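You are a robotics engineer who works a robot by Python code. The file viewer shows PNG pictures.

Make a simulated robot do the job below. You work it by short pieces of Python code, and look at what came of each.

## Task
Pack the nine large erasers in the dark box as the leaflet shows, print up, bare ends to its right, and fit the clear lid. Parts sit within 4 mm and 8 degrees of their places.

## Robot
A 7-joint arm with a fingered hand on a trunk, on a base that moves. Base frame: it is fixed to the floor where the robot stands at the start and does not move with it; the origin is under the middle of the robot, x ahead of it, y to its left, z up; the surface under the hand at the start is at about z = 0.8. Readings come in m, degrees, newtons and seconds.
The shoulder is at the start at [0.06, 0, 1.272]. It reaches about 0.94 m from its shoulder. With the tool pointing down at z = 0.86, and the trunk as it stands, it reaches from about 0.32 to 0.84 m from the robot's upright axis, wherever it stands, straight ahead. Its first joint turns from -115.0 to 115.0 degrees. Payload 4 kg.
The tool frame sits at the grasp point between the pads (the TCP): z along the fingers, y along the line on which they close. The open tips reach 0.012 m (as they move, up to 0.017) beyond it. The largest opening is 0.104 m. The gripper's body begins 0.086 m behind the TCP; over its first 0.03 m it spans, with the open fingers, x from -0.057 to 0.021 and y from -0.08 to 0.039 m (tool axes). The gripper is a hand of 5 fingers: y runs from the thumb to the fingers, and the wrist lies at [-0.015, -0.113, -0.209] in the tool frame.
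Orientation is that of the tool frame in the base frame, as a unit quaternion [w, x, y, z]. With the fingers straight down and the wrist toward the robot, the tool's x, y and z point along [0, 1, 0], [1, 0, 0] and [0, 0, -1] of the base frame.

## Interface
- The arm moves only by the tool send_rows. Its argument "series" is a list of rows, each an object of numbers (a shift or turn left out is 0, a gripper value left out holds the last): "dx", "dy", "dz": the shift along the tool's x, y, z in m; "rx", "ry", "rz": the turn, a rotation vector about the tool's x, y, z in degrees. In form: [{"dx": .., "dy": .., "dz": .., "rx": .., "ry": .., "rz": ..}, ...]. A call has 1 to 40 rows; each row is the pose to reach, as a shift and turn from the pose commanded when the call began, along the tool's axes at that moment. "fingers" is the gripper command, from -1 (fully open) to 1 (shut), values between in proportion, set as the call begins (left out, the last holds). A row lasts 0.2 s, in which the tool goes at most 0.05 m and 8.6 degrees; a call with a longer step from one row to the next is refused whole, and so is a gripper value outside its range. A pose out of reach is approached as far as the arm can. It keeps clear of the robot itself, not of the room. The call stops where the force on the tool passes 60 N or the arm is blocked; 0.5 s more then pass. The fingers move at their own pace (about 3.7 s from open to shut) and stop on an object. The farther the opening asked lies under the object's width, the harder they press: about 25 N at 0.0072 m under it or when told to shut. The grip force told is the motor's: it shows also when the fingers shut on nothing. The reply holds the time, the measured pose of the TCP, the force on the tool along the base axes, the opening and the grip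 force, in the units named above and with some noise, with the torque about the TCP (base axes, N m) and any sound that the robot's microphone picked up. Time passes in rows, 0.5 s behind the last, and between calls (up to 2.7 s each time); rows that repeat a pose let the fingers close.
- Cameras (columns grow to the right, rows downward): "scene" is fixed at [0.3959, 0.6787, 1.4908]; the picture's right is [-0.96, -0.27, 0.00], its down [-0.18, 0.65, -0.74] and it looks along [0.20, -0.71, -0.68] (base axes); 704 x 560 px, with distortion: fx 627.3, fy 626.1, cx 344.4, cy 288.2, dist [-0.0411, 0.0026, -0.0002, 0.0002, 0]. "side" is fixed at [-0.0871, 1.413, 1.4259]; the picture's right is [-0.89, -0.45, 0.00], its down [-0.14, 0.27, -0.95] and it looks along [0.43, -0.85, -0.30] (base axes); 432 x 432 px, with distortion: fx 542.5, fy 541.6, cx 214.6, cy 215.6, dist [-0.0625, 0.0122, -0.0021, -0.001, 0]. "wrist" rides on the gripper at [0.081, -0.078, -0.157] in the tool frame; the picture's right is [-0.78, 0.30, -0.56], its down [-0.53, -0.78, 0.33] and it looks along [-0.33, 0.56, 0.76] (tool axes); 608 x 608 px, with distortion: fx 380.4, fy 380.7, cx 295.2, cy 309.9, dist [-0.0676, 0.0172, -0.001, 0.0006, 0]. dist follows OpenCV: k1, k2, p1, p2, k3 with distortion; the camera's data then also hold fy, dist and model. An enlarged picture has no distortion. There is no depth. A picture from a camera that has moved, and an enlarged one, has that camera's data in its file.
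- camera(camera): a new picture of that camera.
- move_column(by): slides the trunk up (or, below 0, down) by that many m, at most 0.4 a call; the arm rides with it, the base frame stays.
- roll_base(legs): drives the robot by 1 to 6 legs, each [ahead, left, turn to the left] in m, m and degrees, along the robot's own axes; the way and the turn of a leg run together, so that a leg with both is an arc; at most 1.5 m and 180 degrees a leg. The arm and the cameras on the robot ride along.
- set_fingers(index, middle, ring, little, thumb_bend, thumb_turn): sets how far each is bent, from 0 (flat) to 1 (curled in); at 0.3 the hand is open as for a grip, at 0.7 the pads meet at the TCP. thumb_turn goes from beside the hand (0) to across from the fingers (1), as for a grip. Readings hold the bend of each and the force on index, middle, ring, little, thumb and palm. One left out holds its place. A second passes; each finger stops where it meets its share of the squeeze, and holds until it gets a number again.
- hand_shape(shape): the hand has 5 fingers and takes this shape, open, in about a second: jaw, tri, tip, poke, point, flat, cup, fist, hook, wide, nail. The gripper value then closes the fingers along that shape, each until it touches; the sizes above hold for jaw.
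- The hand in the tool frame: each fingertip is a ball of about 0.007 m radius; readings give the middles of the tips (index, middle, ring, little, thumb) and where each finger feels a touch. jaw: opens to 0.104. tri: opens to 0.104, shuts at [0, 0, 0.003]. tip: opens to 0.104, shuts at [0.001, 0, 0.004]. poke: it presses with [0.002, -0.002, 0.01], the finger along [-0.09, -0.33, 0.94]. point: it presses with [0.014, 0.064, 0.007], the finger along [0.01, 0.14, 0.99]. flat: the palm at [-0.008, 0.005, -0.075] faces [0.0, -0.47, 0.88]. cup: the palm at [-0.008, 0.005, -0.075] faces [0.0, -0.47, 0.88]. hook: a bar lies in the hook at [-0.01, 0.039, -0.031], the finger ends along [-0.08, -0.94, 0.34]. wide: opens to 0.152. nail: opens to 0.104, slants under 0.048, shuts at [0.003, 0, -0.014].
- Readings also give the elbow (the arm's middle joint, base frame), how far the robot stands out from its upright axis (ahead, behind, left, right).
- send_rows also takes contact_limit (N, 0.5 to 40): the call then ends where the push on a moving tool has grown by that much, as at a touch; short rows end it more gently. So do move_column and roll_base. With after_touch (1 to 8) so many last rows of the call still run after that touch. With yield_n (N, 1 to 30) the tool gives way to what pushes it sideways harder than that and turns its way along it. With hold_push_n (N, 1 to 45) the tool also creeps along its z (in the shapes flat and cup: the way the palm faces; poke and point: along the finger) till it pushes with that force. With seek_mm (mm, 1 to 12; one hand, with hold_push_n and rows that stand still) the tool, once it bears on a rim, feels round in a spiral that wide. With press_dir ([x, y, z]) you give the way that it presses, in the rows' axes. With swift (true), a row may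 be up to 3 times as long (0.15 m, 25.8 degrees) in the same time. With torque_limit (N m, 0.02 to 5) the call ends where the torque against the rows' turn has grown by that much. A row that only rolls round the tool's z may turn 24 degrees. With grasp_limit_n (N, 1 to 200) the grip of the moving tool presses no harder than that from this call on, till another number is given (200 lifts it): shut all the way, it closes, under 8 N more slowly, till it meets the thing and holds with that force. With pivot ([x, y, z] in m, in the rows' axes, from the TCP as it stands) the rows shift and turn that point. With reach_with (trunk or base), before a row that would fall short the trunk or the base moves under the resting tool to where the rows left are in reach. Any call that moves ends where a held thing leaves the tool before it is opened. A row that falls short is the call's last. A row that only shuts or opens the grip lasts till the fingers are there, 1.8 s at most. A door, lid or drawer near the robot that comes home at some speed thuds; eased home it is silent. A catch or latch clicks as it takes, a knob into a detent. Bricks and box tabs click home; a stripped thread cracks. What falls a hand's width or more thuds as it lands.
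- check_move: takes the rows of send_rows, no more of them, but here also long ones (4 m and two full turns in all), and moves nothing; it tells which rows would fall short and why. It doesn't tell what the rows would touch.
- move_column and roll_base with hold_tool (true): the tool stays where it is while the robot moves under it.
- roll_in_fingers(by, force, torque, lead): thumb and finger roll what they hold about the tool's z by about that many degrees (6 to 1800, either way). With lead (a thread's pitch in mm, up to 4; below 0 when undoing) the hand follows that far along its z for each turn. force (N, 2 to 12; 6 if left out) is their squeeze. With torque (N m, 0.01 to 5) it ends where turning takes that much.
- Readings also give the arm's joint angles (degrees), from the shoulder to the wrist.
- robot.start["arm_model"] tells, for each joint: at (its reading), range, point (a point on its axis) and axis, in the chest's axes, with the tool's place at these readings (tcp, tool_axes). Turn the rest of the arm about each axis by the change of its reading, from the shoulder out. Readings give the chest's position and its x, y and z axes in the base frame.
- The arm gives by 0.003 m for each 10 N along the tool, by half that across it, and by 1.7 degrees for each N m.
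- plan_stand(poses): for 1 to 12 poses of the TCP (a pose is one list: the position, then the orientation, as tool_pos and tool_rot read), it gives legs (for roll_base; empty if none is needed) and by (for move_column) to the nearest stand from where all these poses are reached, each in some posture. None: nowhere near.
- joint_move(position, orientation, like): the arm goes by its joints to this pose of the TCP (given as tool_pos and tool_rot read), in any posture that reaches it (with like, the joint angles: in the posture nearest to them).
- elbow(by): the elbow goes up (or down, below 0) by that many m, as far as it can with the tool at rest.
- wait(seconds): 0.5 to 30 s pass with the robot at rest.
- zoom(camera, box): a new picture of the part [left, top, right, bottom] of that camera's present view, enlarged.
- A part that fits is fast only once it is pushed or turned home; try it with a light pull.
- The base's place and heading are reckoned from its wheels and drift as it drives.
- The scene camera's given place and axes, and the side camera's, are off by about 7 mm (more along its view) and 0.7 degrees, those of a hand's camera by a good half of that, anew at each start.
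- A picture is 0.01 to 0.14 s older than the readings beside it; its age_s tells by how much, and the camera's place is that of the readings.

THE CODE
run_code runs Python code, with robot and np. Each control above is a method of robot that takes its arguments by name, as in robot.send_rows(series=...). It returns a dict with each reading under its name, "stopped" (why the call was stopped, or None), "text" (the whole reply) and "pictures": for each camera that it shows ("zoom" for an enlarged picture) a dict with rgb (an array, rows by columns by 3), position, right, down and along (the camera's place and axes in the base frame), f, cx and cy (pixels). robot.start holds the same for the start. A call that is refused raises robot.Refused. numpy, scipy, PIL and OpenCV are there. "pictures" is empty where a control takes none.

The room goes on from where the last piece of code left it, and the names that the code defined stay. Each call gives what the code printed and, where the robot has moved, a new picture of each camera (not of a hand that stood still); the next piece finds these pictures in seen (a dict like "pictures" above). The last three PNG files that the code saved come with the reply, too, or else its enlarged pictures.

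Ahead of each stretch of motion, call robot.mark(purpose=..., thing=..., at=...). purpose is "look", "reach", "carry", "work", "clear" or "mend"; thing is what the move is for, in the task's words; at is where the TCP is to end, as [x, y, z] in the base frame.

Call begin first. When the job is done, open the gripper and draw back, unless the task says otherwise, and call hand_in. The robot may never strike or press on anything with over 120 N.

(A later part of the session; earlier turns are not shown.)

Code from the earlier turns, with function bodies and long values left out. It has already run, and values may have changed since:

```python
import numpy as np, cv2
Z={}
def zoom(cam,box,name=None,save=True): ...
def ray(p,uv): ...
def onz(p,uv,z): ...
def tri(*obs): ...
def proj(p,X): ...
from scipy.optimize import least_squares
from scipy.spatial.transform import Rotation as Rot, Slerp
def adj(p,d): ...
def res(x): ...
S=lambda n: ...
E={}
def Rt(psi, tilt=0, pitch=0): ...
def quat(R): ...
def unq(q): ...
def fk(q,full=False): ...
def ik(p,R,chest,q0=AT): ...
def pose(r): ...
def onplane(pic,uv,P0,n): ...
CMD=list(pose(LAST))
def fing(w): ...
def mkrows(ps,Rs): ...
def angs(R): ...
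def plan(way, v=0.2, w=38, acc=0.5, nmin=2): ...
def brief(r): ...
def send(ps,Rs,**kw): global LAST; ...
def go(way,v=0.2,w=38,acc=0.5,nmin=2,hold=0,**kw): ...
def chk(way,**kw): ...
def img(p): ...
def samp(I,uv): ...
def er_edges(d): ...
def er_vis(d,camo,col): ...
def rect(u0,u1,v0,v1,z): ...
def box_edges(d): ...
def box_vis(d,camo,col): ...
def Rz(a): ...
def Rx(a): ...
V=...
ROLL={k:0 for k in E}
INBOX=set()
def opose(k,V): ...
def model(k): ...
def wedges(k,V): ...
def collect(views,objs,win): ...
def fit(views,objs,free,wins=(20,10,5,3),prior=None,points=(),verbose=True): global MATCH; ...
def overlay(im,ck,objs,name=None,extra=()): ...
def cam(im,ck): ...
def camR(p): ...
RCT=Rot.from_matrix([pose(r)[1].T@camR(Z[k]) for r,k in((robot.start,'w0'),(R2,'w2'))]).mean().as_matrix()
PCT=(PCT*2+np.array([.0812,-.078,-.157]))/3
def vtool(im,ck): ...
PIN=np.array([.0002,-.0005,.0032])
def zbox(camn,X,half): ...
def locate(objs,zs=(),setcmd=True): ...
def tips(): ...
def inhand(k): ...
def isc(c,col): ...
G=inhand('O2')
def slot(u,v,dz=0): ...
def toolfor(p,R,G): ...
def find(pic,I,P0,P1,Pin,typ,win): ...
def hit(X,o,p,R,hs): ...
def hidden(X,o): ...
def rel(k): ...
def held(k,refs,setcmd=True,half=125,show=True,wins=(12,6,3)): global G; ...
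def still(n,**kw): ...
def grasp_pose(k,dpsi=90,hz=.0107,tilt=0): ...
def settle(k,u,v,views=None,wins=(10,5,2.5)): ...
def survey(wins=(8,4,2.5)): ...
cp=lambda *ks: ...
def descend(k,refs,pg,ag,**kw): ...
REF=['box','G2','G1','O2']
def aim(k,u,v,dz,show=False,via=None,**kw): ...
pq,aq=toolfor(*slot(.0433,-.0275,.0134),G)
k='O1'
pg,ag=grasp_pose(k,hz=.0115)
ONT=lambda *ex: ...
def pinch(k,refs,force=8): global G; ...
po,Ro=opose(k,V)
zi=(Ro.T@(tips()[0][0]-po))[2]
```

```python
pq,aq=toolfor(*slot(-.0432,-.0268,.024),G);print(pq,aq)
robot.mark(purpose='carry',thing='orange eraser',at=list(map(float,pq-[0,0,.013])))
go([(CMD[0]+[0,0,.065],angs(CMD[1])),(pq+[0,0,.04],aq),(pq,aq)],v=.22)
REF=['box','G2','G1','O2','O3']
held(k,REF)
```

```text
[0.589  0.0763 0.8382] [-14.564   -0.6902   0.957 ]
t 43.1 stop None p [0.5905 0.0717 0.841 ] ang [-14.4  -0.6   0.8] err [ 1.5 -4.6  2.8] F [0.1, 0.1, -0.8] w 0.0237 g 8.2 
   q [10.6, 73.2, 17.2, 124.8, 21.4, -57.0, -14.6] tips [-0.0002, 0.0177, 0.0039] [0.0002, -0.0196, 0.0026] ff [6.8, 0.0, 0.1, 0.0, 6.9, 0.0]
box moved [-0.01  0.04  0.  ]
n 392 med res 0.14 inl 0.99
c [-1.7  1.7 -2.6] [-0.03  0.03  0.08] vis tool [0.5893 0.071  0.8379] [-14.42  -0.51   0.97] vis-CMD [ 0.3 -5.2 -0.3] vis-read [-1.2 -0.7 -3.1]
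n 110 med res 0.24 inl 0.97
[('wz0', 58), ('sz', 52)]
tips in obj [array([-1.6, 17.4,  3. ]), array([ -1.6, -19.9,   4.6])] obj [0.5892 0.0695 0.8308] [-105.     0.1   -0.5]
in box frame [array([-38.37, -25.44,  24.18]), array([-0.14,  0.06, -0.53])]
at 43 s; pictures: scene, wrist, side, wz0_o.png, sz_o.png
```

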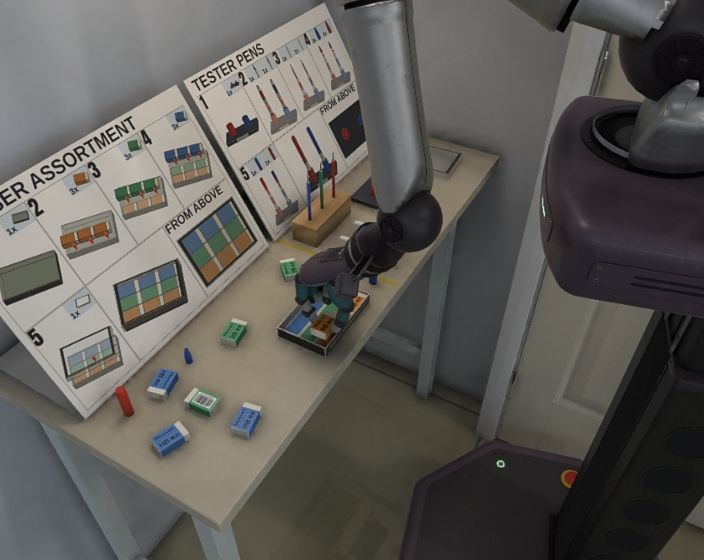

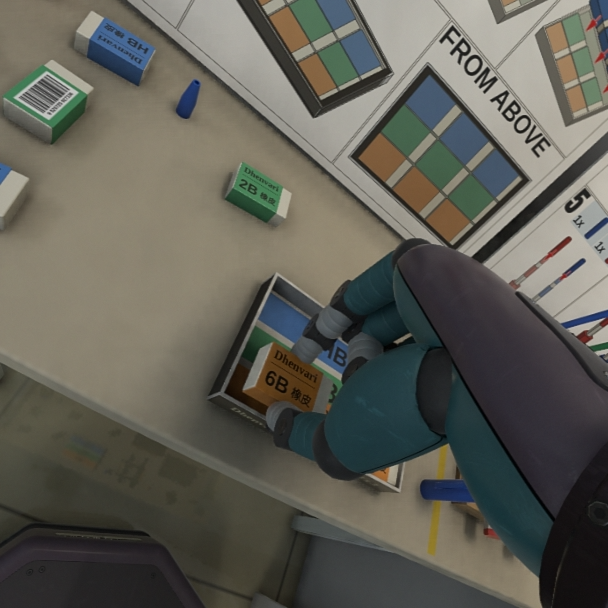

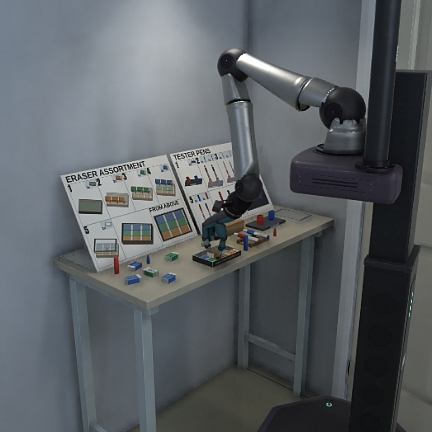

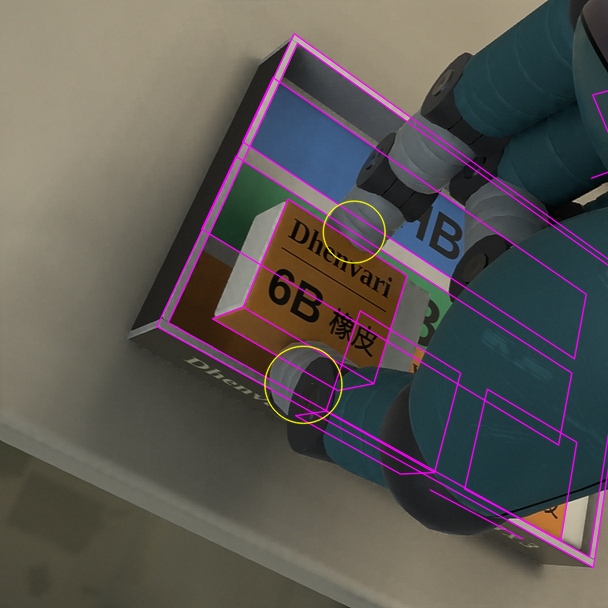

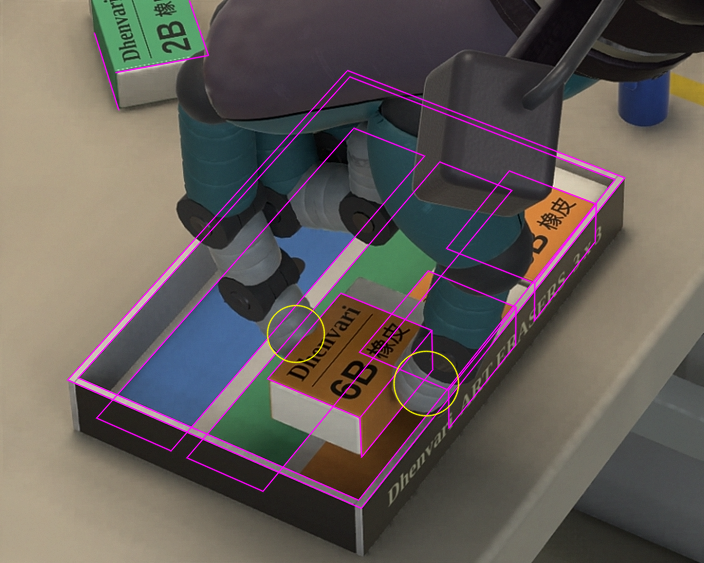

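```python
def mkrows(ps,Rs):
    p0,R0_=CMD;rows=[]
    for p,R in zip(ps,Rs):
        d=R0_.T@((p-p0)/[1.004,1.011,1.004]);rv=np.degrees(Rot.from_matrix(R0_.T@R).as_rotvec())
        rows.append(dict(zip(('dx','dy','dz','rx','ry','rz'),map(float,np.r_[d,rv]))))
    return rows
aim(k,-42.9,-26.6,17.2)
a,b=rel(k)
if -43.9<a[0]<-42.0 and a[1]>-27.6:aim(k,-43.1,-27.3,11.2,contact_limit=2.5)
```

```text
t 44.3 stop None p [0.5913 0.076  0.8336] ang [-14.5  -0.7   0.5] err [2.  0.3 2.7] F [0.5, -0.4, 0.6] w 0.0237 g 8.0 
   q [9.8, 74.8, 17.4, 123.8, 21.6, -58.1, -14.3] tips [-0.0002, 0.0177, 0.0039] [0.0002, -0.0196, 0.0026] ff [6.8, 0.0, 0.0, 0.0, 6.8, 0.1]
box moved [-0.    0.01 -0.  ]
n 330 med res 0.14 inl 0.99
c [ 0.   1.4 -2.3] [-0.03  0.07  0.13] vis tool [0.5898 0.0768 0.831 ] [-14.41  -0.71   0.63] vis-CMD [0.5 1.1 0.1] vis-read [-1.5  0.8 -2.6]
n 117 med res 0.25 inl 0.97
[('wz0', 64), ('sz', 53)]
tips in obj [array([-1.5, 17.4,  2.8]), array([ -1.6, -19.9,   4.6])] obj [0.5897 0.0753 0.8241] [-104.8    0.3    0.1]
in box frame [array([-44.14, -26.44,  17.42]), array([0.03, 0.27, 0.07])]
at 44 s; pictures: scene, wrist, side, wz0_o.png, sz_o.png
```

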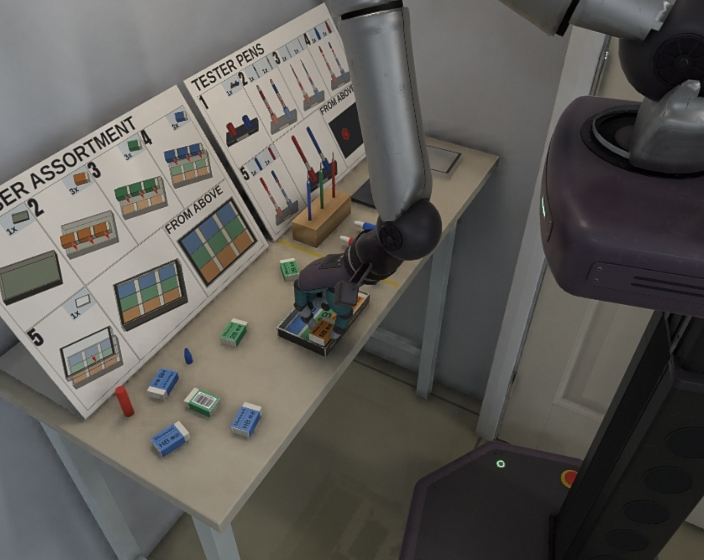

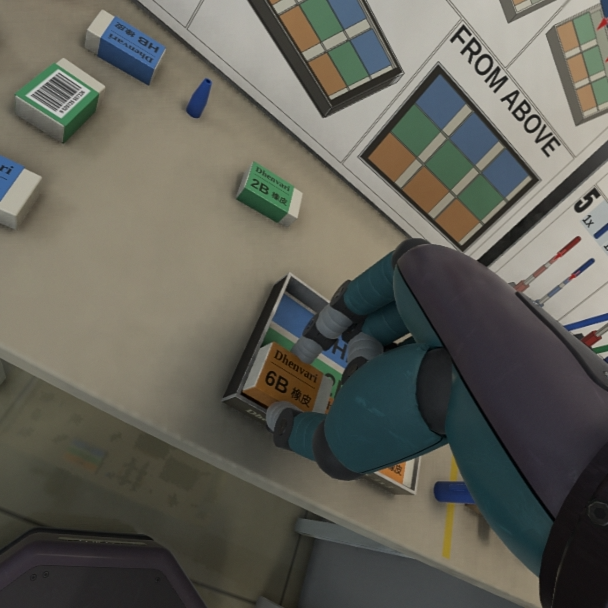

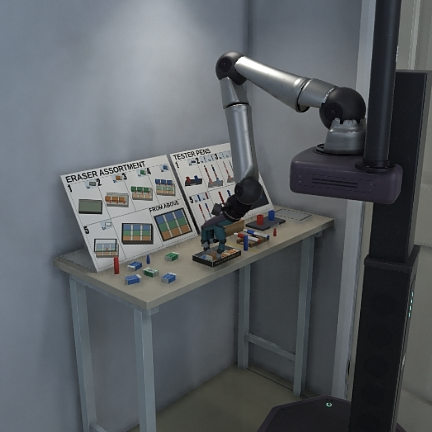

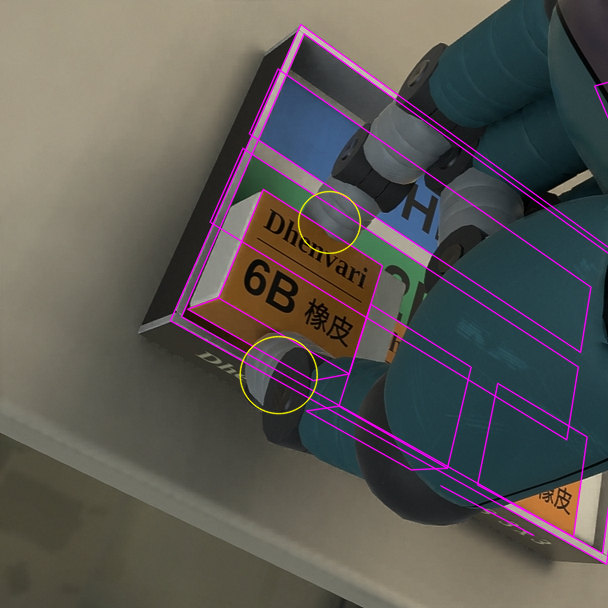

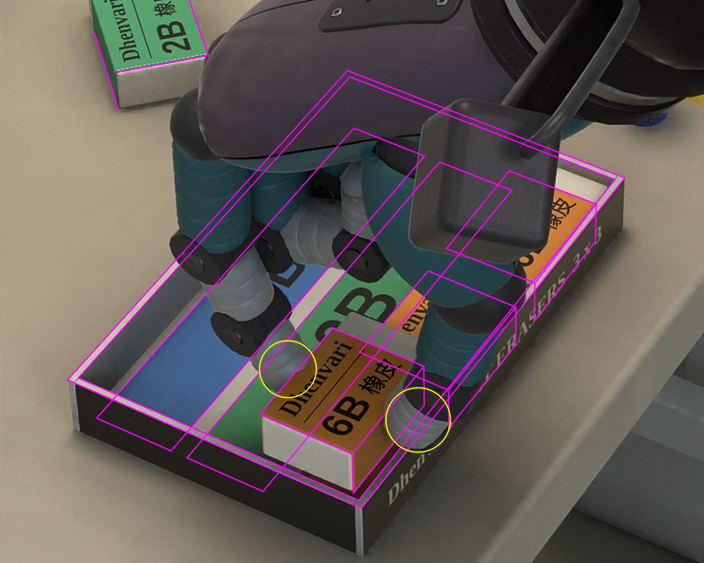

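```python
def aim(k,u,v,dz,via=None,rot=None,yaw=0,**kw):
    a,b=rel(k)
    if rot is None:rot=abs(b[0]-yaw)>.6 or max(abs(b[1:]))>1.5
    def tp(x):
        p,R=slot(*(np.array(x)/1000))
        return toolfor(p,R@Rz(yaw),G) if rot else (p-CMD[1]@G[0],angs(CMD[1]))
    go(([tp(via)] if via is not None else [])+[tp((u,v,dz))],v=.02,**kw);held(k,REF,show=True,wins=(6,3))
aim(k,-43.1,-27.4,11.6,via=(-43.1,-27,16.8),contact_limit=2.5)
```

```text
t 45.3 stop None p [0.5896 0.0764 0.8289] ang [-14.5  -0.7   0.7] err [1.  0.3 3.7] F [-0.2, 0.2, -0.5] w 0.0237 g 8.5 
   q [9.8, 75.6, 17.1, 123.4, 21.2, -58.5, -14.0] tips [-0.0002, 0.0173, 0.0033] [0.0002, -0.0196, 0.0026] ff [6.9, 0.0, 0.0, 0.0, 6.8, 0.0]
box moved [ 0.11  0.7  -0.03]
n 327 med res 0.15 inl 0.99
c [-0.5  1.7 -2.2] [-0.02  0.06  0.03] vis tool [0.5885 0.0766 0.8269] [-14.46  -0.6    0.78] vis-CMD [-0.1  0.6  1.7] vis-read [-1.1  0.2 -2. ]
n 113 med res 0.3 inl 0.96
[('wz0', 61), ('sz', 52)]
tips in obj [array([-1.7, 16.8,  3.9]), array([ -1.8, -20. ,   5.1])] obj [0.5885 0.0749 0.8195] [-104.8    0.2   -0. ]
in box frame [array([-42.68, -27.42,  12.8 ]), array([ 0.03,  0.15, -0.02])]
at 45 s; pictures: scene, wrist, side, wz0_o.png, sz_o.png
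```

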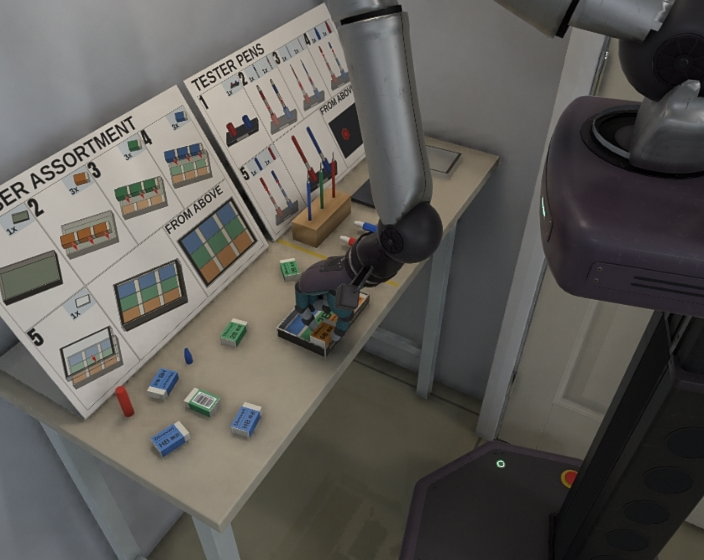

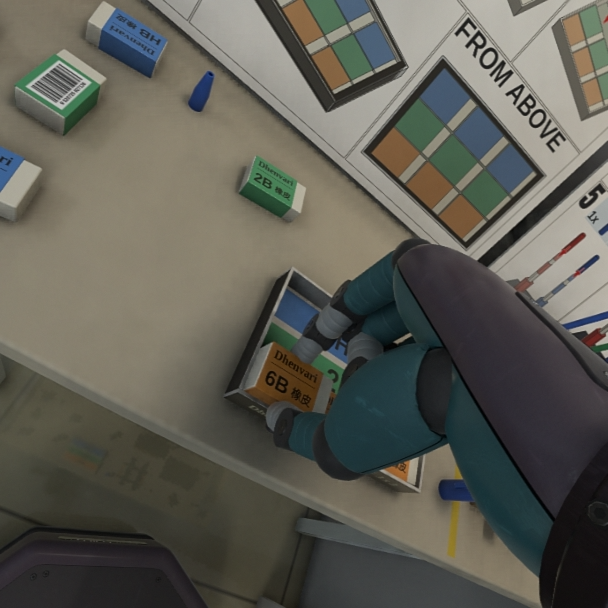

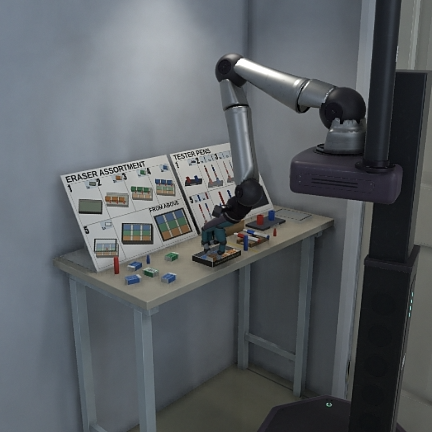

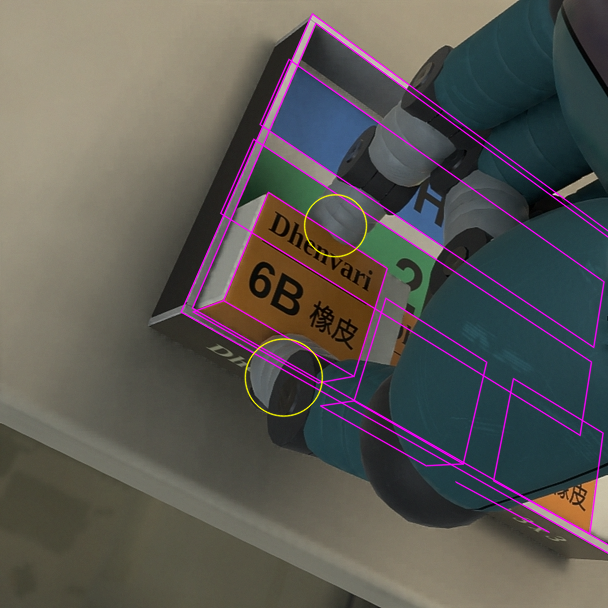

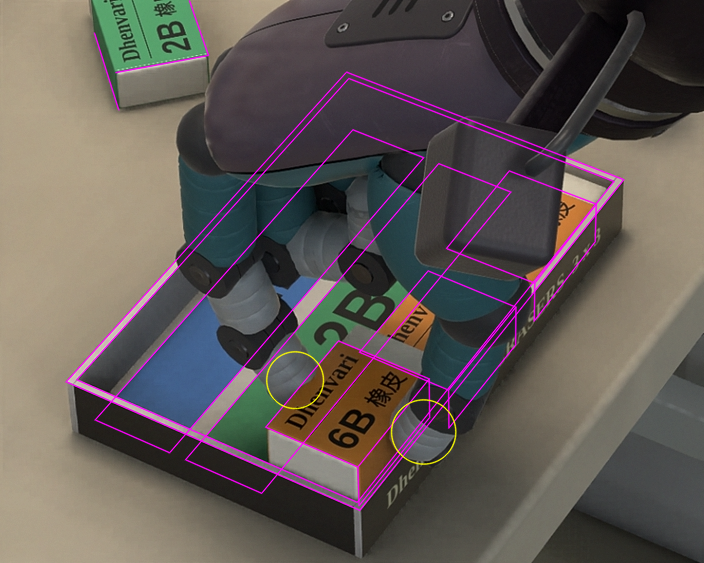

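```python
robot.mark(purpose='clear',thing='orange eraser',at=list(map(float,CMD[0]+[0,0,.05])))
still(2,fingers=fing(.036))
k='G3';pg,ag=grasp_pose(k,dpsi=0,hz=.0102,tilt=-40)
robot.mark(purpose='reach',thing='green eraser that lies print down',at=list(map(float,pg)))
go([(CMD[0]+[0,0,.05],angs(CMD[1])),(pg+[0,0,.07],ag),(pg+[0,0,.022],ag)],v=.22,fingers=fing(.056))
settle('O1',-.043,-.0272)
locate(ONT(),[(opose(k,V)[0],90)])
```

```text
t 47.0 stop None p [0.5896 0.0767 0.8289] ang [-14.5  -0.7   0.5] err [1.1 0.1 2. ] F [0.1, -0.4, -1.0] w 0.0363 g 0.0 
   q [9.7, 75.6, 17.2, 123.4, 21.2, -58.5, -14.0] tips [-0.0003, 0.0247, 0.0045] [0.0004, -0.0257, 0.0024] ff [0.0, 0.0, 0.0, 0.0, 0.0, 0.0]
t 49.3 stop None p [0.7154 0.2228 0.835 ] ang [ -9.9 -39.9  -0.7] err [-1.2 -2.9  3.1] F [0.2, -0.8, 1.6] w 0.0536 g 0.0 
   q [25.7, 91.6, 35.2, 101.4, -17.2, -41.1, 4.2] tips [-0.0003, 0.035, 0.004] [0.0003, -0.036, 0.0025] ff [0.0, 0.0, 0.0, 0.0, 0.1, 0.0]
box moved [-0.26  0.12  0.24]
n 110 med res 0.12 inl 1.0
O1 [-43.49 -27.58] 0.19 [29]
O2 [ -0.08 -27.47] -0.44 [41]
O3 [ 43.35 -27.3 ] 0.59 [40]
n 219 med res 0.19 inl 0.99
c [-0.   2.1 -0.8] [ 0.03 -0.    0.  ] vis tool [0.7151 0.2243 0.8313] [ -9.95 -39.97  -0.61] vis-CMD [-1.5 -1.3 -0.5] vis-read [-0.3  1.5 -3.7]
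at 49 s; pictures: scene, wrist, side, sb_o.png
```

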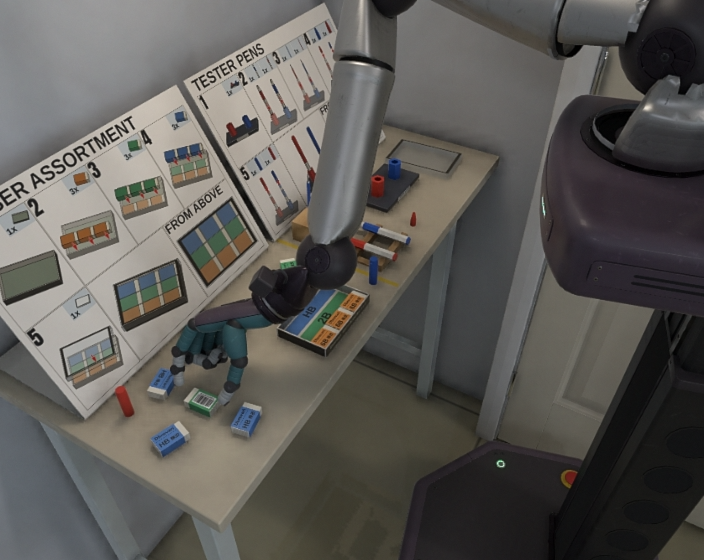

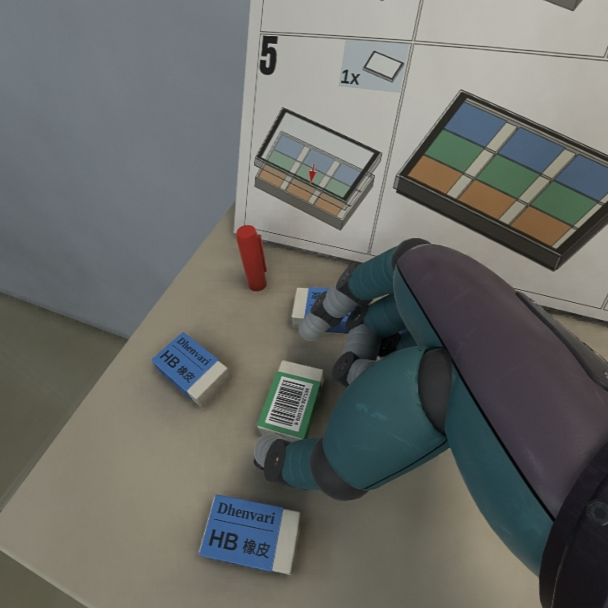

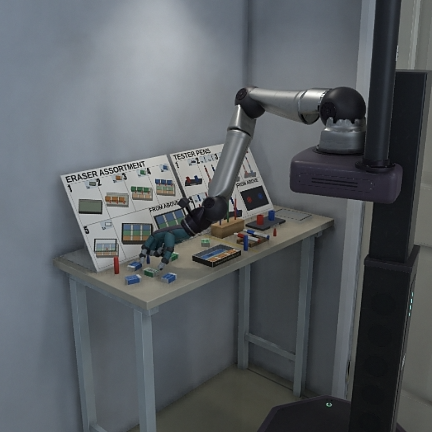

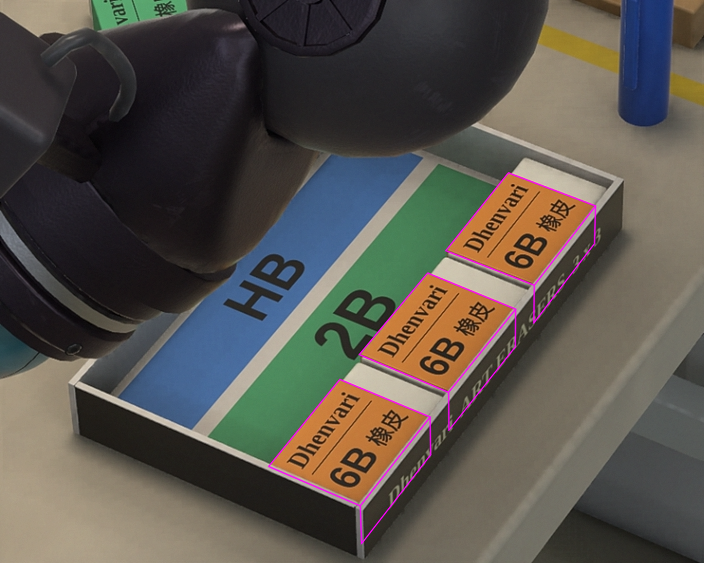

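```python
descend(k,ONT(),pg,ag)
po,Ro=opose(k,V);zi=(tips()[0][0]-po)[2];print(zi)
if .0005<zi<.0045:pinch(k,ONT(k))
```

```text
t 50.6 stop None p [0.7179 0.224  0.8135] ang [-10.5 -40.1   0.1] err [ 1.3 -1.7  3.6] F [0.3, 0.4, 0.0] w 0.0536 g 0.1 
   q [25.2, 94.4, 34.9, 98.1, -18.7, -40.0, 5.1] tips [-0.0003, 0.035, 0.004] [0.0003, -0.036, 0.0025] ff [0.0, 0.0, 0.0, 0.0, 0.0, 0.0]
n 215 med res 0.14 inl 0.99
c [-1.1  2.6 -1.1] [ 0.01 -0.01  0.06] vis tool [0.7174 0.2265 0.8113] [-10.62 -40.14   0.38] vis-CMD [0.8 0.9 1.5] vis-read [-0.5  2.5 -2.2]
tips in obj [array([36.1, -1.1, -3.6]), array([-34.9,  -0.6,  -5.5])]
0.0036412504105985954
t 52.4 stop None p [0.7179 0.224  0.8135] ang [-10.5 -40.1   0.1] err [ 0.5 -2.5  2.2] F [0.3, -0.3, -0.4] w 0.0398 g 8.0 
   q [25.1, 94.5, 34.9, 98.1, -18.7, -40.0, 5.0] tips [-0.0003, 0.0251, 0.0038] [0.0005, -0.0271, 0.0023] ff [6.8, 0.1, 0.0, 0.1, 6.9, 0.0]
[[0.0001, 0.0209, 0.004], None, None, None, [0.0002, -0.0209, 0.0018]]
n 99 med res 0.28 inl 0.98
c [-1.2  2.6 -1. ] [-0.01  0.    0.07] vis tool [0.7173 0.2265 0.8114] [-10.63 -40.12   0.38] vis-CMD [-0.1  0.   0. ] vis-read [-0.6  2.5 -2.1]
n 181 med res 0.12 inl 0.98
tips in obj [array([24.8, -1.2, -3.5]), array([-27.4,  -1.1,  -5.4])] obj [0.7178 0.2274 0.8046] [ -10.1    0.  -179.8]
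at 52 s; pictures: scene, wrist, side, sz_o.png, wz0_o.png
```

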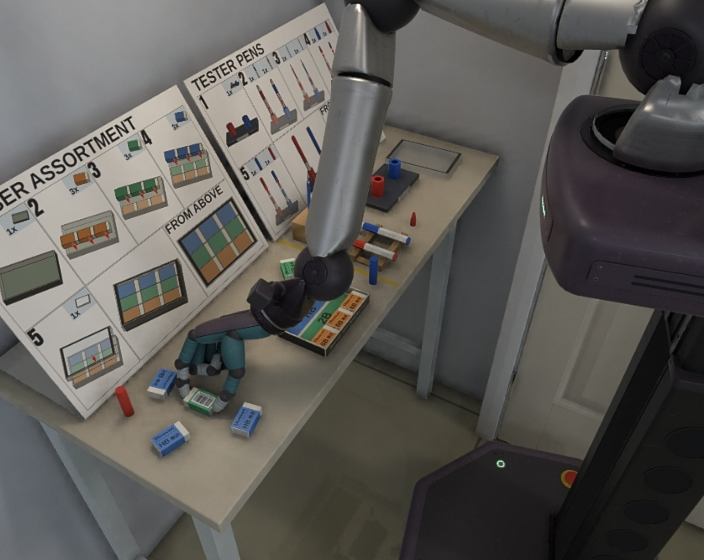

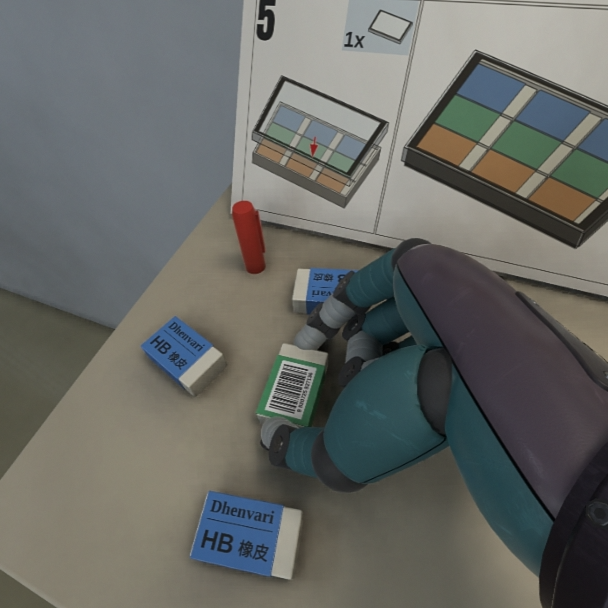

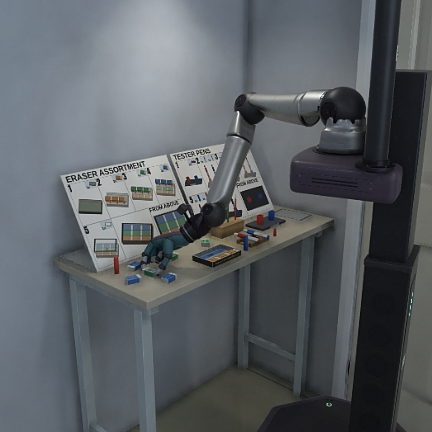

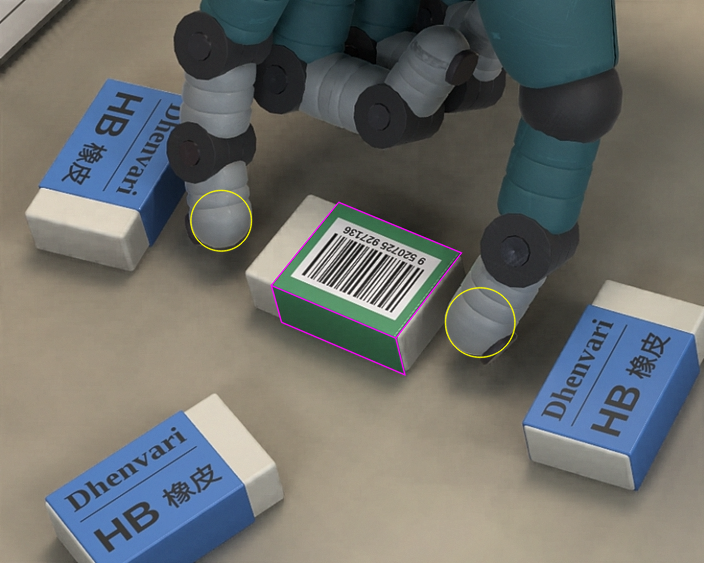

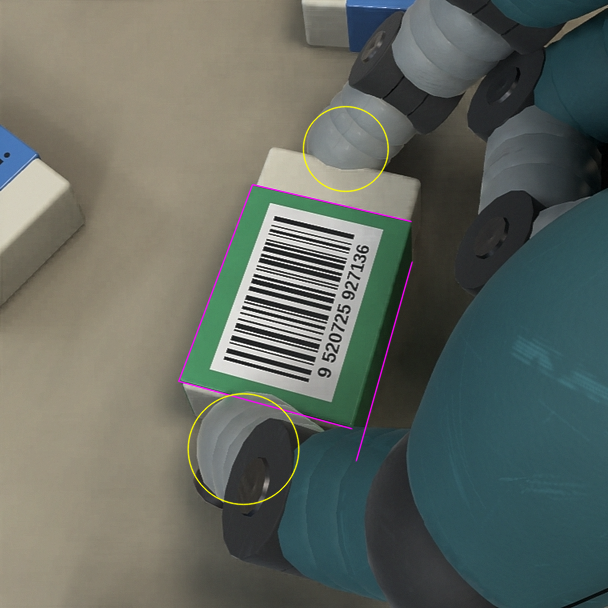

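```python
ps_=np.array([.675,.175,V['zt'][0]+.013]);Rs_=Rz(-25)@Rx(90)
pq,aq=toolfor(ps_+[0,0,.01],Rs_,G);print(pq,aq)
way=[(CMD[0]+[0,0,.04],(-12,-34)),(pq+[0,0,.035],(aq[0],aq[1]-6)),(pq,aq)]
chk(way)
robot.mark(purpose='carry',thing='green eraser, first quarter turn',at=list(map(float,pq-[0,0,.01])))
go(way)
def held_t(k,refs):
    global G
    X=CMD[0]+CMD[1]@G[0];vs=locate(refs,[(X,125)]);zoom('scene',zbox('scene',X,47),'sz',0)
    p,R=vtool('wcur','c');V[k]=np.r_[p+R@G[0],Rot.from_matrix(R@G[1]).as_rotvec()]
    fit(vs[1:]+[('sz','scene')],[k],[k],wins=(12,6,3));print([(m[0],len(m[3])) for m in MATCH]);G=inhand(k)
    overlay('wz0','c',[k]+refs,extra=tips());overlay('sz','scene',[k]+refs,extra=tips())
held_t(k,['box']+ONT(k))
```

```text
[0.6776 0.1812 0.8213] [-25.6258  50.0559  -0.4611]
15 every row is in reach
fingertips at the last pose, as now bent (base frame): [[0.7, 0.167, 0.82], [0.691, 0.217, 0.865], [0.686, 0.213, 0.882], [0.684, 0.211, 0.894], [0.654, 0.191, 0.821]]
t 55.9 stop None p [0.6789 0.1808 0.8221] ang [-26.   50.2  -0.9] err [ 1.3 -0.4  0.8] F [-0.3, -0.3, -0.5] w 0.0398 g 8.0 
   q [-27.8, 90.9, 19.3, 63.5, 101.1, -82.9, -85.7] tips [-0.0003, 0.0251, 0.0038] [0.0005, -0.0271, 0.0023] ff [6.8, 0.0, 0.1, 0.0, 6.8, 0.0]
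n 320 med res 0.35 inl 0.92
c [ 0.2  1.7 -4.8] [-0.05 -0.01  0.17] vis tool [0.6785 0.1809 0.8196] [-25.76  50.43  -0.8 ] vis-CMD [ 1.  -0.3 -1.6] vis-read [-0.4  0.1 -2.5]
n 87 med res 0.15 inl 0.98
[('wz0', 67), ('sz', 20)]
tips in obj [array([24.8, -1.3, -3.3]), array([-27.3,  -1. ,  -5.2])] obj [0.676  0.1749 0.8187] [-24.9  -0.5  89.9]
at 56 s; pictures: scene, wrist, side, wz0_o.png, sz_o.png
```

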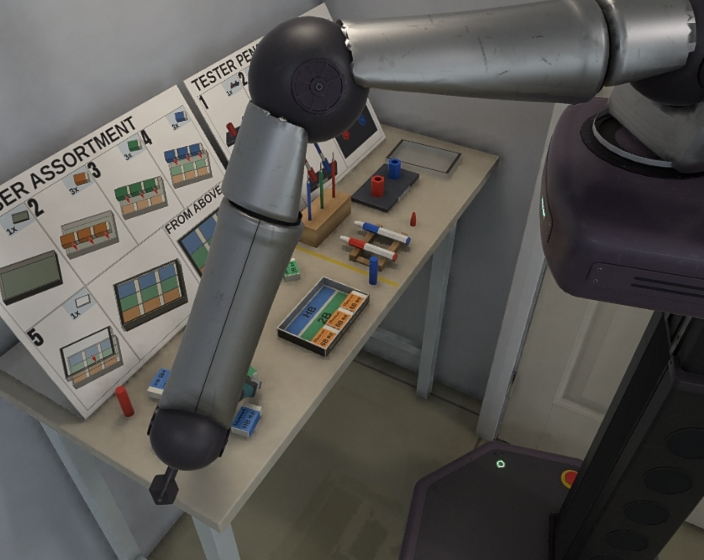

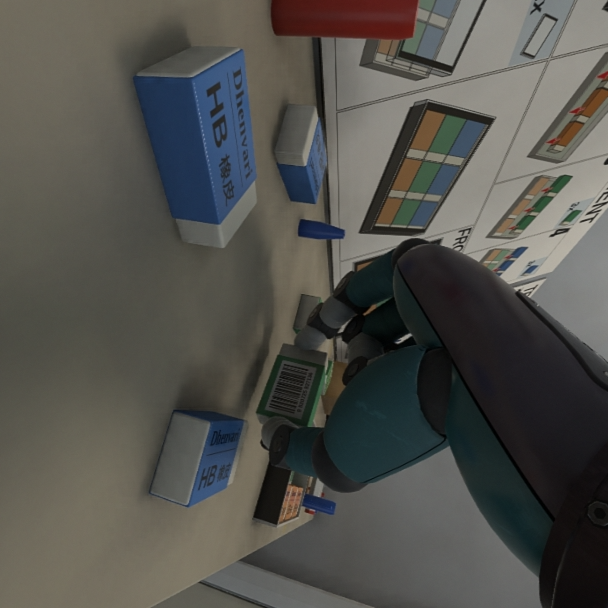

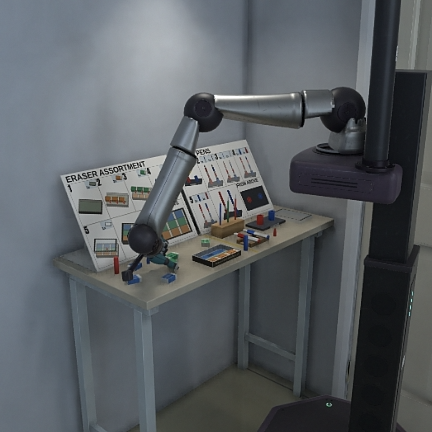

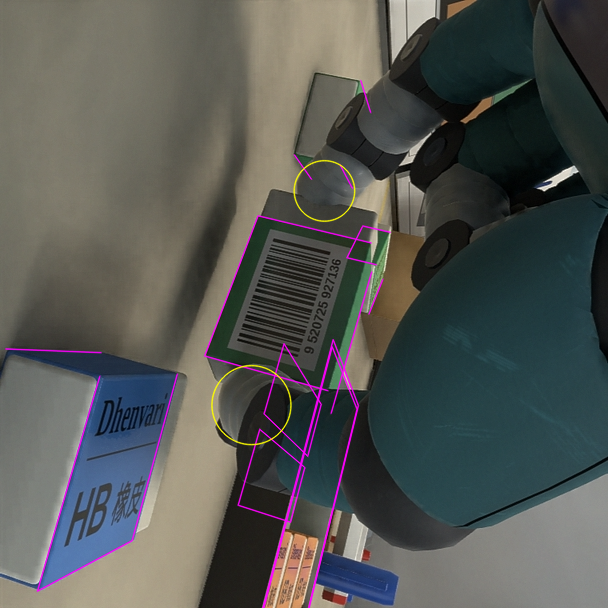

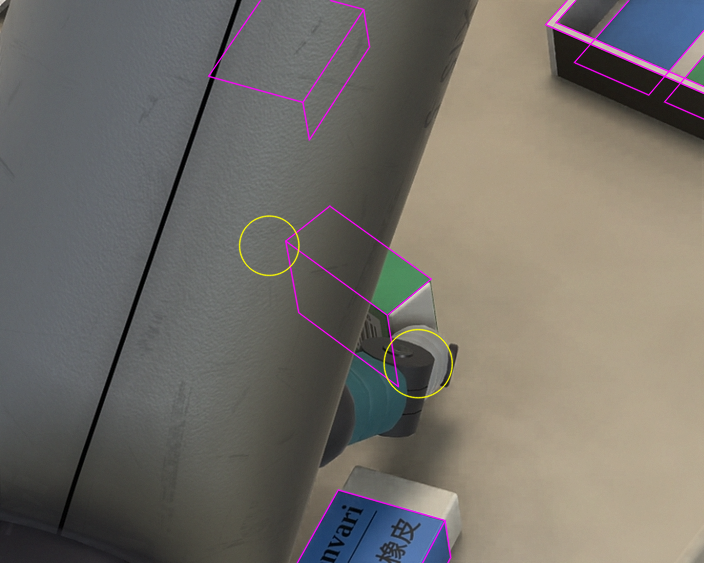

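```python
go([(CMD[0]-[0,0,.0082],angs(CMD[1]))],v=.025,contact_limit=3)
still(2,fingers=fing(.058))
ROLL[k]=90;V[k]=np.r_[V[k][:2],np.radians(-24.9)]
locate(['box']+ONT(k),[(opose(k,V)[0],110)]);fit([('wz0','c')],[k],[k],wins=(14,7,3));print(V[k])
po,Ro=opose(k,V);h=np.degrees(V[k][2]);ag=(h,-40);pg=po+Ro@[0,.004,.002]-Rt(*ag)@PIN
way=[(po+[0,0,.012]-Rt(h,5)@PIN,(h,5)),(pg+[0,0,.003],ag)];chk(way)
robot.mark(purpose='reach',thing='green eraser, new grip for the second quarter turn',at=list(map(float,pg)))
go(way)
locate(ONT(k),[(po,100)]);fit([('wz0','c')],[k],[k],wins=(14,7,3));print(V[k])
po,Ro=opose(k,V);print('tips in obj',[(Ro.T@(X-po)*1000).round(1) for X,_ in tips()]);overlay('wz0','c',[k],extra=tips())
```

```text
t 57.0 stop None p [0.6803 0.1798 0.8149] ang [-26.   50.2  -0.9] err [ 1.8 -1.1  3.5] F [0.3, -0.5, 0.1] w 0.0398 g 8.0 
   q [-28.0, 92.1, 19.2, 62.3, 100.9, -82.6, -85.8] tips [-0.0003, 0.0251, 0.0038] [0.0005, -0.0271, 0.0023] ff [6.8, 0.0, 0.0, 0.1, 6.8, 0.0]
t 58.7 stop None p [0.6801 0.1801 0.815 ] ang [-26.   50.2  -0.9] err [ 1.6 -0.8  3.6] F [0.7, 0.5, -0.5] w 0.0566 g 0.0 
   q [-28.0, 92.1, 19.3, 62.3, 100.9, -82.6, -85.8] tips [0.0, 0.0361, 0.0041] [-0.0003, -0.0381, 0.0022] ff [0.1, 0.0, 0.1, 0.0, 0.0, 0.0]
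n 297 med res 0.31 inl 0.9
c [-0.4  1.3 -6.2] [-0.06 -0.02  0.16] vis tool [0.6783 0.1813 0.8118] [-25.7   50.38  -0.79] vis-CMD [-0.2  0.4  0.3] vis-read [-1.8  1.2 -3.2]
n 83 med res 0.14 inl 1.0
[ 0.6759  0.1749 -0.435 ]
15 every row is in reach
fingertips at the last pose, as now bent (base frame): [[0.709, 0.158, 0.819], [0.656, 0.138, 0.852], [0.645, 0.123, 0.849], [0.638, 0.113, 0.846], [0.642, 0.188, 0.82]]
t 62.1 stop None p [0.6757 0.1686 0.8223] ang [-25.3 -40.2   0.1] err [ 1.1 -2.2  2.6] F [0.2, 0.5, -0.1] w 0.0566 g 0.0 
   q [15.7, 87.6, 20.7, 109.7, -10.5, -61.5, 24.5] tips [0.0, 0.0361, 0.0041] [-0.0003, -0.0381, 0.0022] ff [0.1, 0.0, 0.0, 0.0, 0.1, 0.0]
n 122 med res 0.13 inl 1.0
c [0.2 2.5 0.1] [-0.02  0.01 -0.01] vis tool [0.6751 0.1717 0.8195] [-25.28 -40.2    0.2 ] vis-CMD [ 0.5  0.9 -0.2] vis-read [-0.6  3.1 -2.8]
n 77 med res 0.16 inl 1.0
[ 0.6756  0.1752 -0.4377]
tips in obj [array([37.1,  5.9,  0.8]), array([-37.1,   7.3,   2.1])]
at 62 s; pictures: scene, wrist, side, wz0_o.png
```

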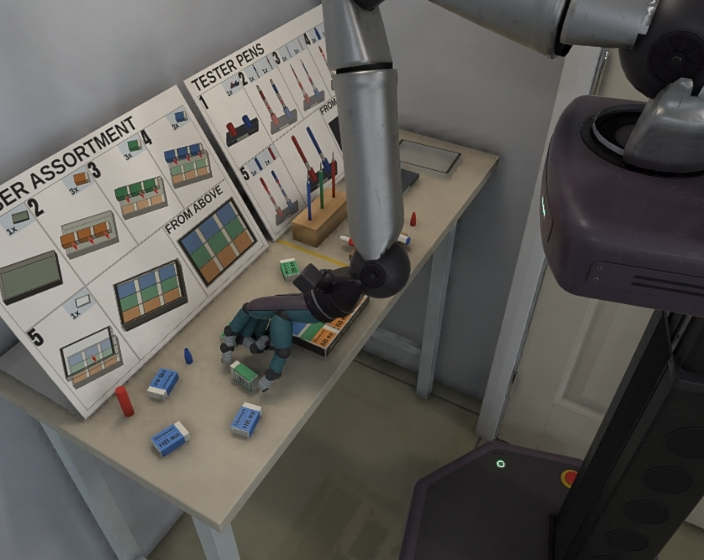

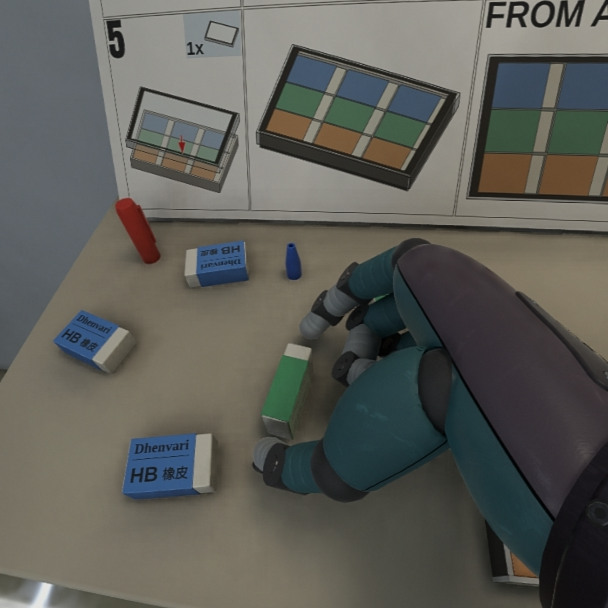

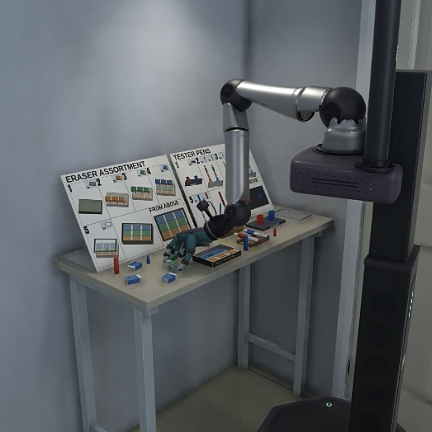

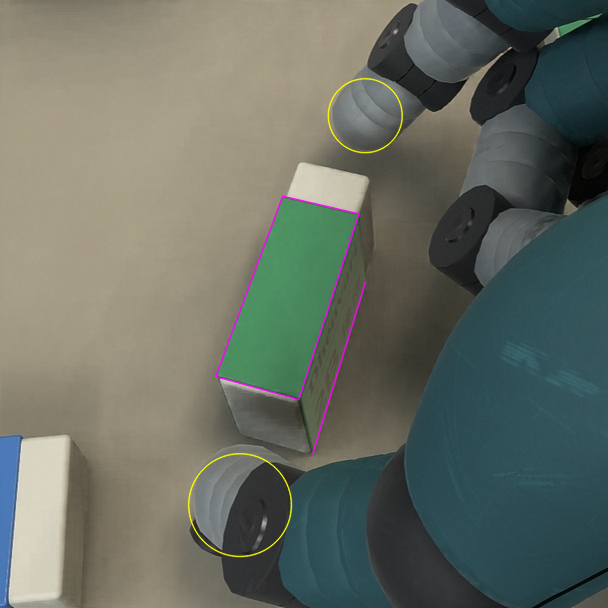

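```python
LP=np.array([tri((cam('leaf_w1','c1'),a),(cam('w2d','c2'),b))[0] for a,b in(((218,62),(47,180)),((573,431),(516,71)),((358,602),(547,404)),((14,267),(136,531)))]);print(LP)
LC=LP.mean(0);LN=np.linalg.svd(LP-LC)[2][2];LN*=-np.sign(LN[0]);print(LN,(LP-LC)@LN)
import itertools
def cube(p,R,hs=.015,back=.016):
    return np.array([p+R@(PCT+RCT@(np.array(s)*hs-[0,0,back])) for s in itertools.product((-1,1),repeat=3)])
for v,t in((-.027,50),(0,50),(0,45),(0,42),(0,40)):
    pp,_=slot(0,v+.006,.001);R=Rt(-105,t);p=pp-R@PIN
    print(v,t,((cube(p,R)-LC)@LN).min().round(4),'wrist',((p+R@[-.015,-.113,-.209]-LC)@LN).round(3))
p,R=vtool('wcur','c');cb=cube(p,R);zoom('scene',zbox('scene',(cb.mean(0)+p)/2,65),'sz',0);overlay('sz','scene',[],extra=[(X,.0006) for X in cb])
zoom('side',[130,210,220,300],'sd')
```

```text
[[ 0.8397  0.0187  0.897 ]
 [ 0.8038 -0.1148  0.8969]
 [ 0.7606 -0.103   0.8188]
 [ 0.796   0.0309  0.8196]]
[-0.8362  0.2214  0.5018] [-0.0002  0.0002 -0.0002  0.0002]
-0.027 50 0.0039 wrist 0.114
0 50 -0.0194 wrist 0.091
0 45 -0.0073 wrist 0.109
0 42 0.0006 wrist 0.12
0 40 0.006 wrist 0.127
at 62 s; pictures: sz_o.png, sd.png
```

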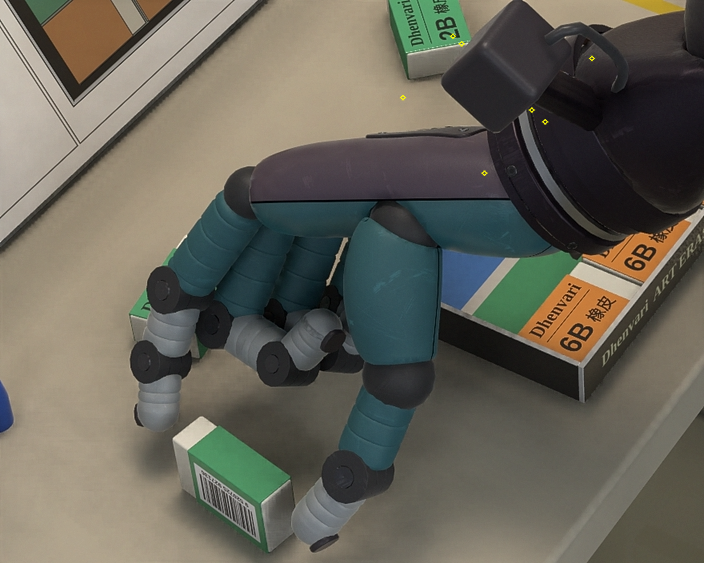

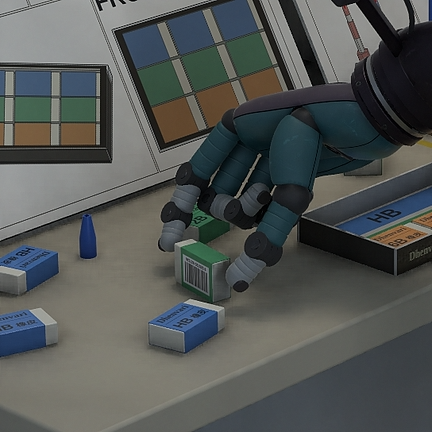

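```python
ob=[(cam('sz','scene'),(501,65),)+vtool('wcur','c'),(cam('sb','scene'),(487,132),np.array([.5893,.071,.8379]),Rt(-14.42,-.51,.97)),(cam('cam_s','scene'),(444,62))+vtool('w0','c0')]
pz=zoom('scene',zbox('scene',np.array([.6482,.3121,.8043]),47),'tmp',0);ob.append((cam('tmp','scene'),(614,209),np.array([.6493,.312,.8091]),Rt(8.57,.05,-.49)))
ob.append((cam('s0','scene'),(164,489),np.array([.6785,.1809,.8196]),Rt(-25.76,50.43,-.8)))
s=least_squares(lambda x:np.concatenate([(proj(c,p+R@x)[0]-uv)/c['f']*700 for c,uv,p,R in ob]),PCT);CUBE=s.x;print(CUBE,RCT.T@(CUBE-PCT),s.fun.round(1))
for (c,uv,p,R),rad in zip(ob,(68,92,87,120,19)):print(rad/c['f']*((p+R@CUBE-c['position'])@c['along']))
for v,t in((-.025,50),(0,50),(0,45),(0,42),(0,40)):
    pp,_=slot(0,v+.006,.001);R=Rt(-105,t);p=pp-R@PIN;print(v,t,((p+R@CUBE-LC)@LN).round(4))
```

```text
[ 0.0851 -0.0861 -0.1724] [ 0.0045  0.0003 -0.0161] [ 1.2  1.  -0.   0.6 -0.9 -1.6 -0.8  0.7  0.7  0.3]
0.018393574885583096
0.01741586437970398
0.017456408752351025
0.019019559260549566
0.020773568096892923
-0.025 50 0.0307
0 50 0.009
0 45 0.0215
0 42 0.0294
0 40 0.0348
at 62 s; pictures: 171_zoom.png
```

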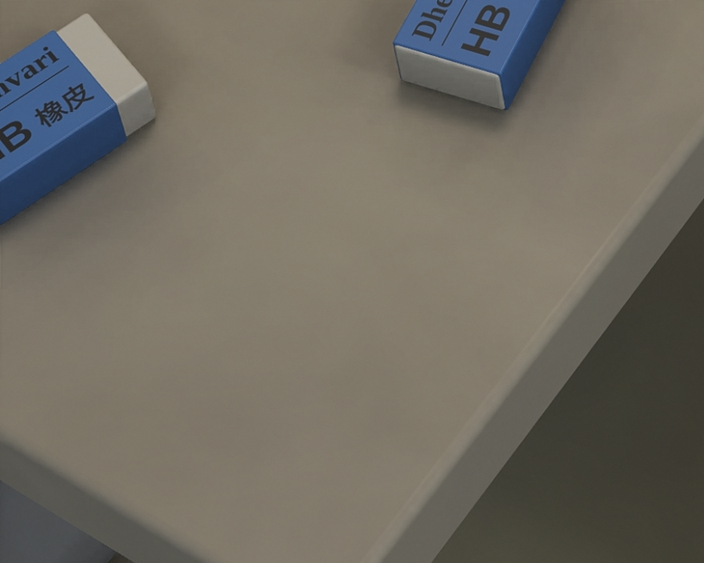

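```python
ag=(h,-48.5);pg=po+Ro@[0,.006,.002]-Rt(*ag)@PIN
go([(pg,ag)],w=25,contact_limit=4)
locate(ONT(),[(po,100)]);tp=[(Ro.T@(X-po)*1000).round(1) for X,_ in tips()];print(tp)
if .3<tp[0][2]<3.8 and tp[0][1]<9:pinch(k,ONT(k))
```

```text
t 63.7 stop None p [0.6746 0.1693 0.8224] ang [-24.2 -48.7  -0.6] err [ 0.4 -1.6  4. ] F [0.2, 1.4, 0.3] w 0.0566 g 0.1 
   q [20.3, 92.3, 19.8, 107.5, -23.0, -64.9, 31.0] tips [0.0, 0.0361, 0.0041] [-0.0003, -0.0381, 0.0022] ff [0.2, 0.0, 0.0, 0.0, 0.0, 0.1]
n 245 med res 0.27 inl 1.0
c [ 0.1  2.3 -1. ] [-0.02 -0.07 -0.  ] vis tool [0.6739 0.1712 0.8187] [-24.29 -48.66  -0.43] vis-CMD [-0.3  0.3  0.4] vis-read [-0.7  1.9 -3.7]
[array([36.2,  5.8,  1. ]), array([-38. ,   6.5,   3.2])]
t 65.7 stop None p [0.6747 0.1693 0.8224] ang [-24.2 -48.7  -0.6] err [ 0.8 -1.9  3.7] F [-0.4, -0.4, -0.4] w 0.0363 g 7.7 
   q [20.3, 92.3, 19.8, 107.5, -23.0, -64.9, 31.0] tips [0.0003, 0.0242, 0.0042] [0.0, -0.0286, 0.0038] ff [7.6, 0.0, 0.0, 0.1, 7.3, 0.1]
[[0.0003, 0.0193, 0.0046], None, None, None, [0.0001, -0.0218, 0.0026]]
n 84 med res 0.12 inl 1.0
c [ 0.4  2.1 -1. ] [0.   0.   0.01] vis tool [0.6739 0.1711 0.8186] [-24.34 -48.63  -0.35] vis-CMD [ 0.1 -0.1 -0.1] vis-read [-0.8  1.8 -3.8]
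n 175 med res 0.26 inl 1.0
tips in obj [array([24.9,  6. ,  0.8]), array([-27.9,   5.4,   2. ])] obj [0.6751 0.1755 0.8103] [-25.3   0.5  90.1]
at 66 s; pictures: scene, wrist, side, wz0_o.png
```

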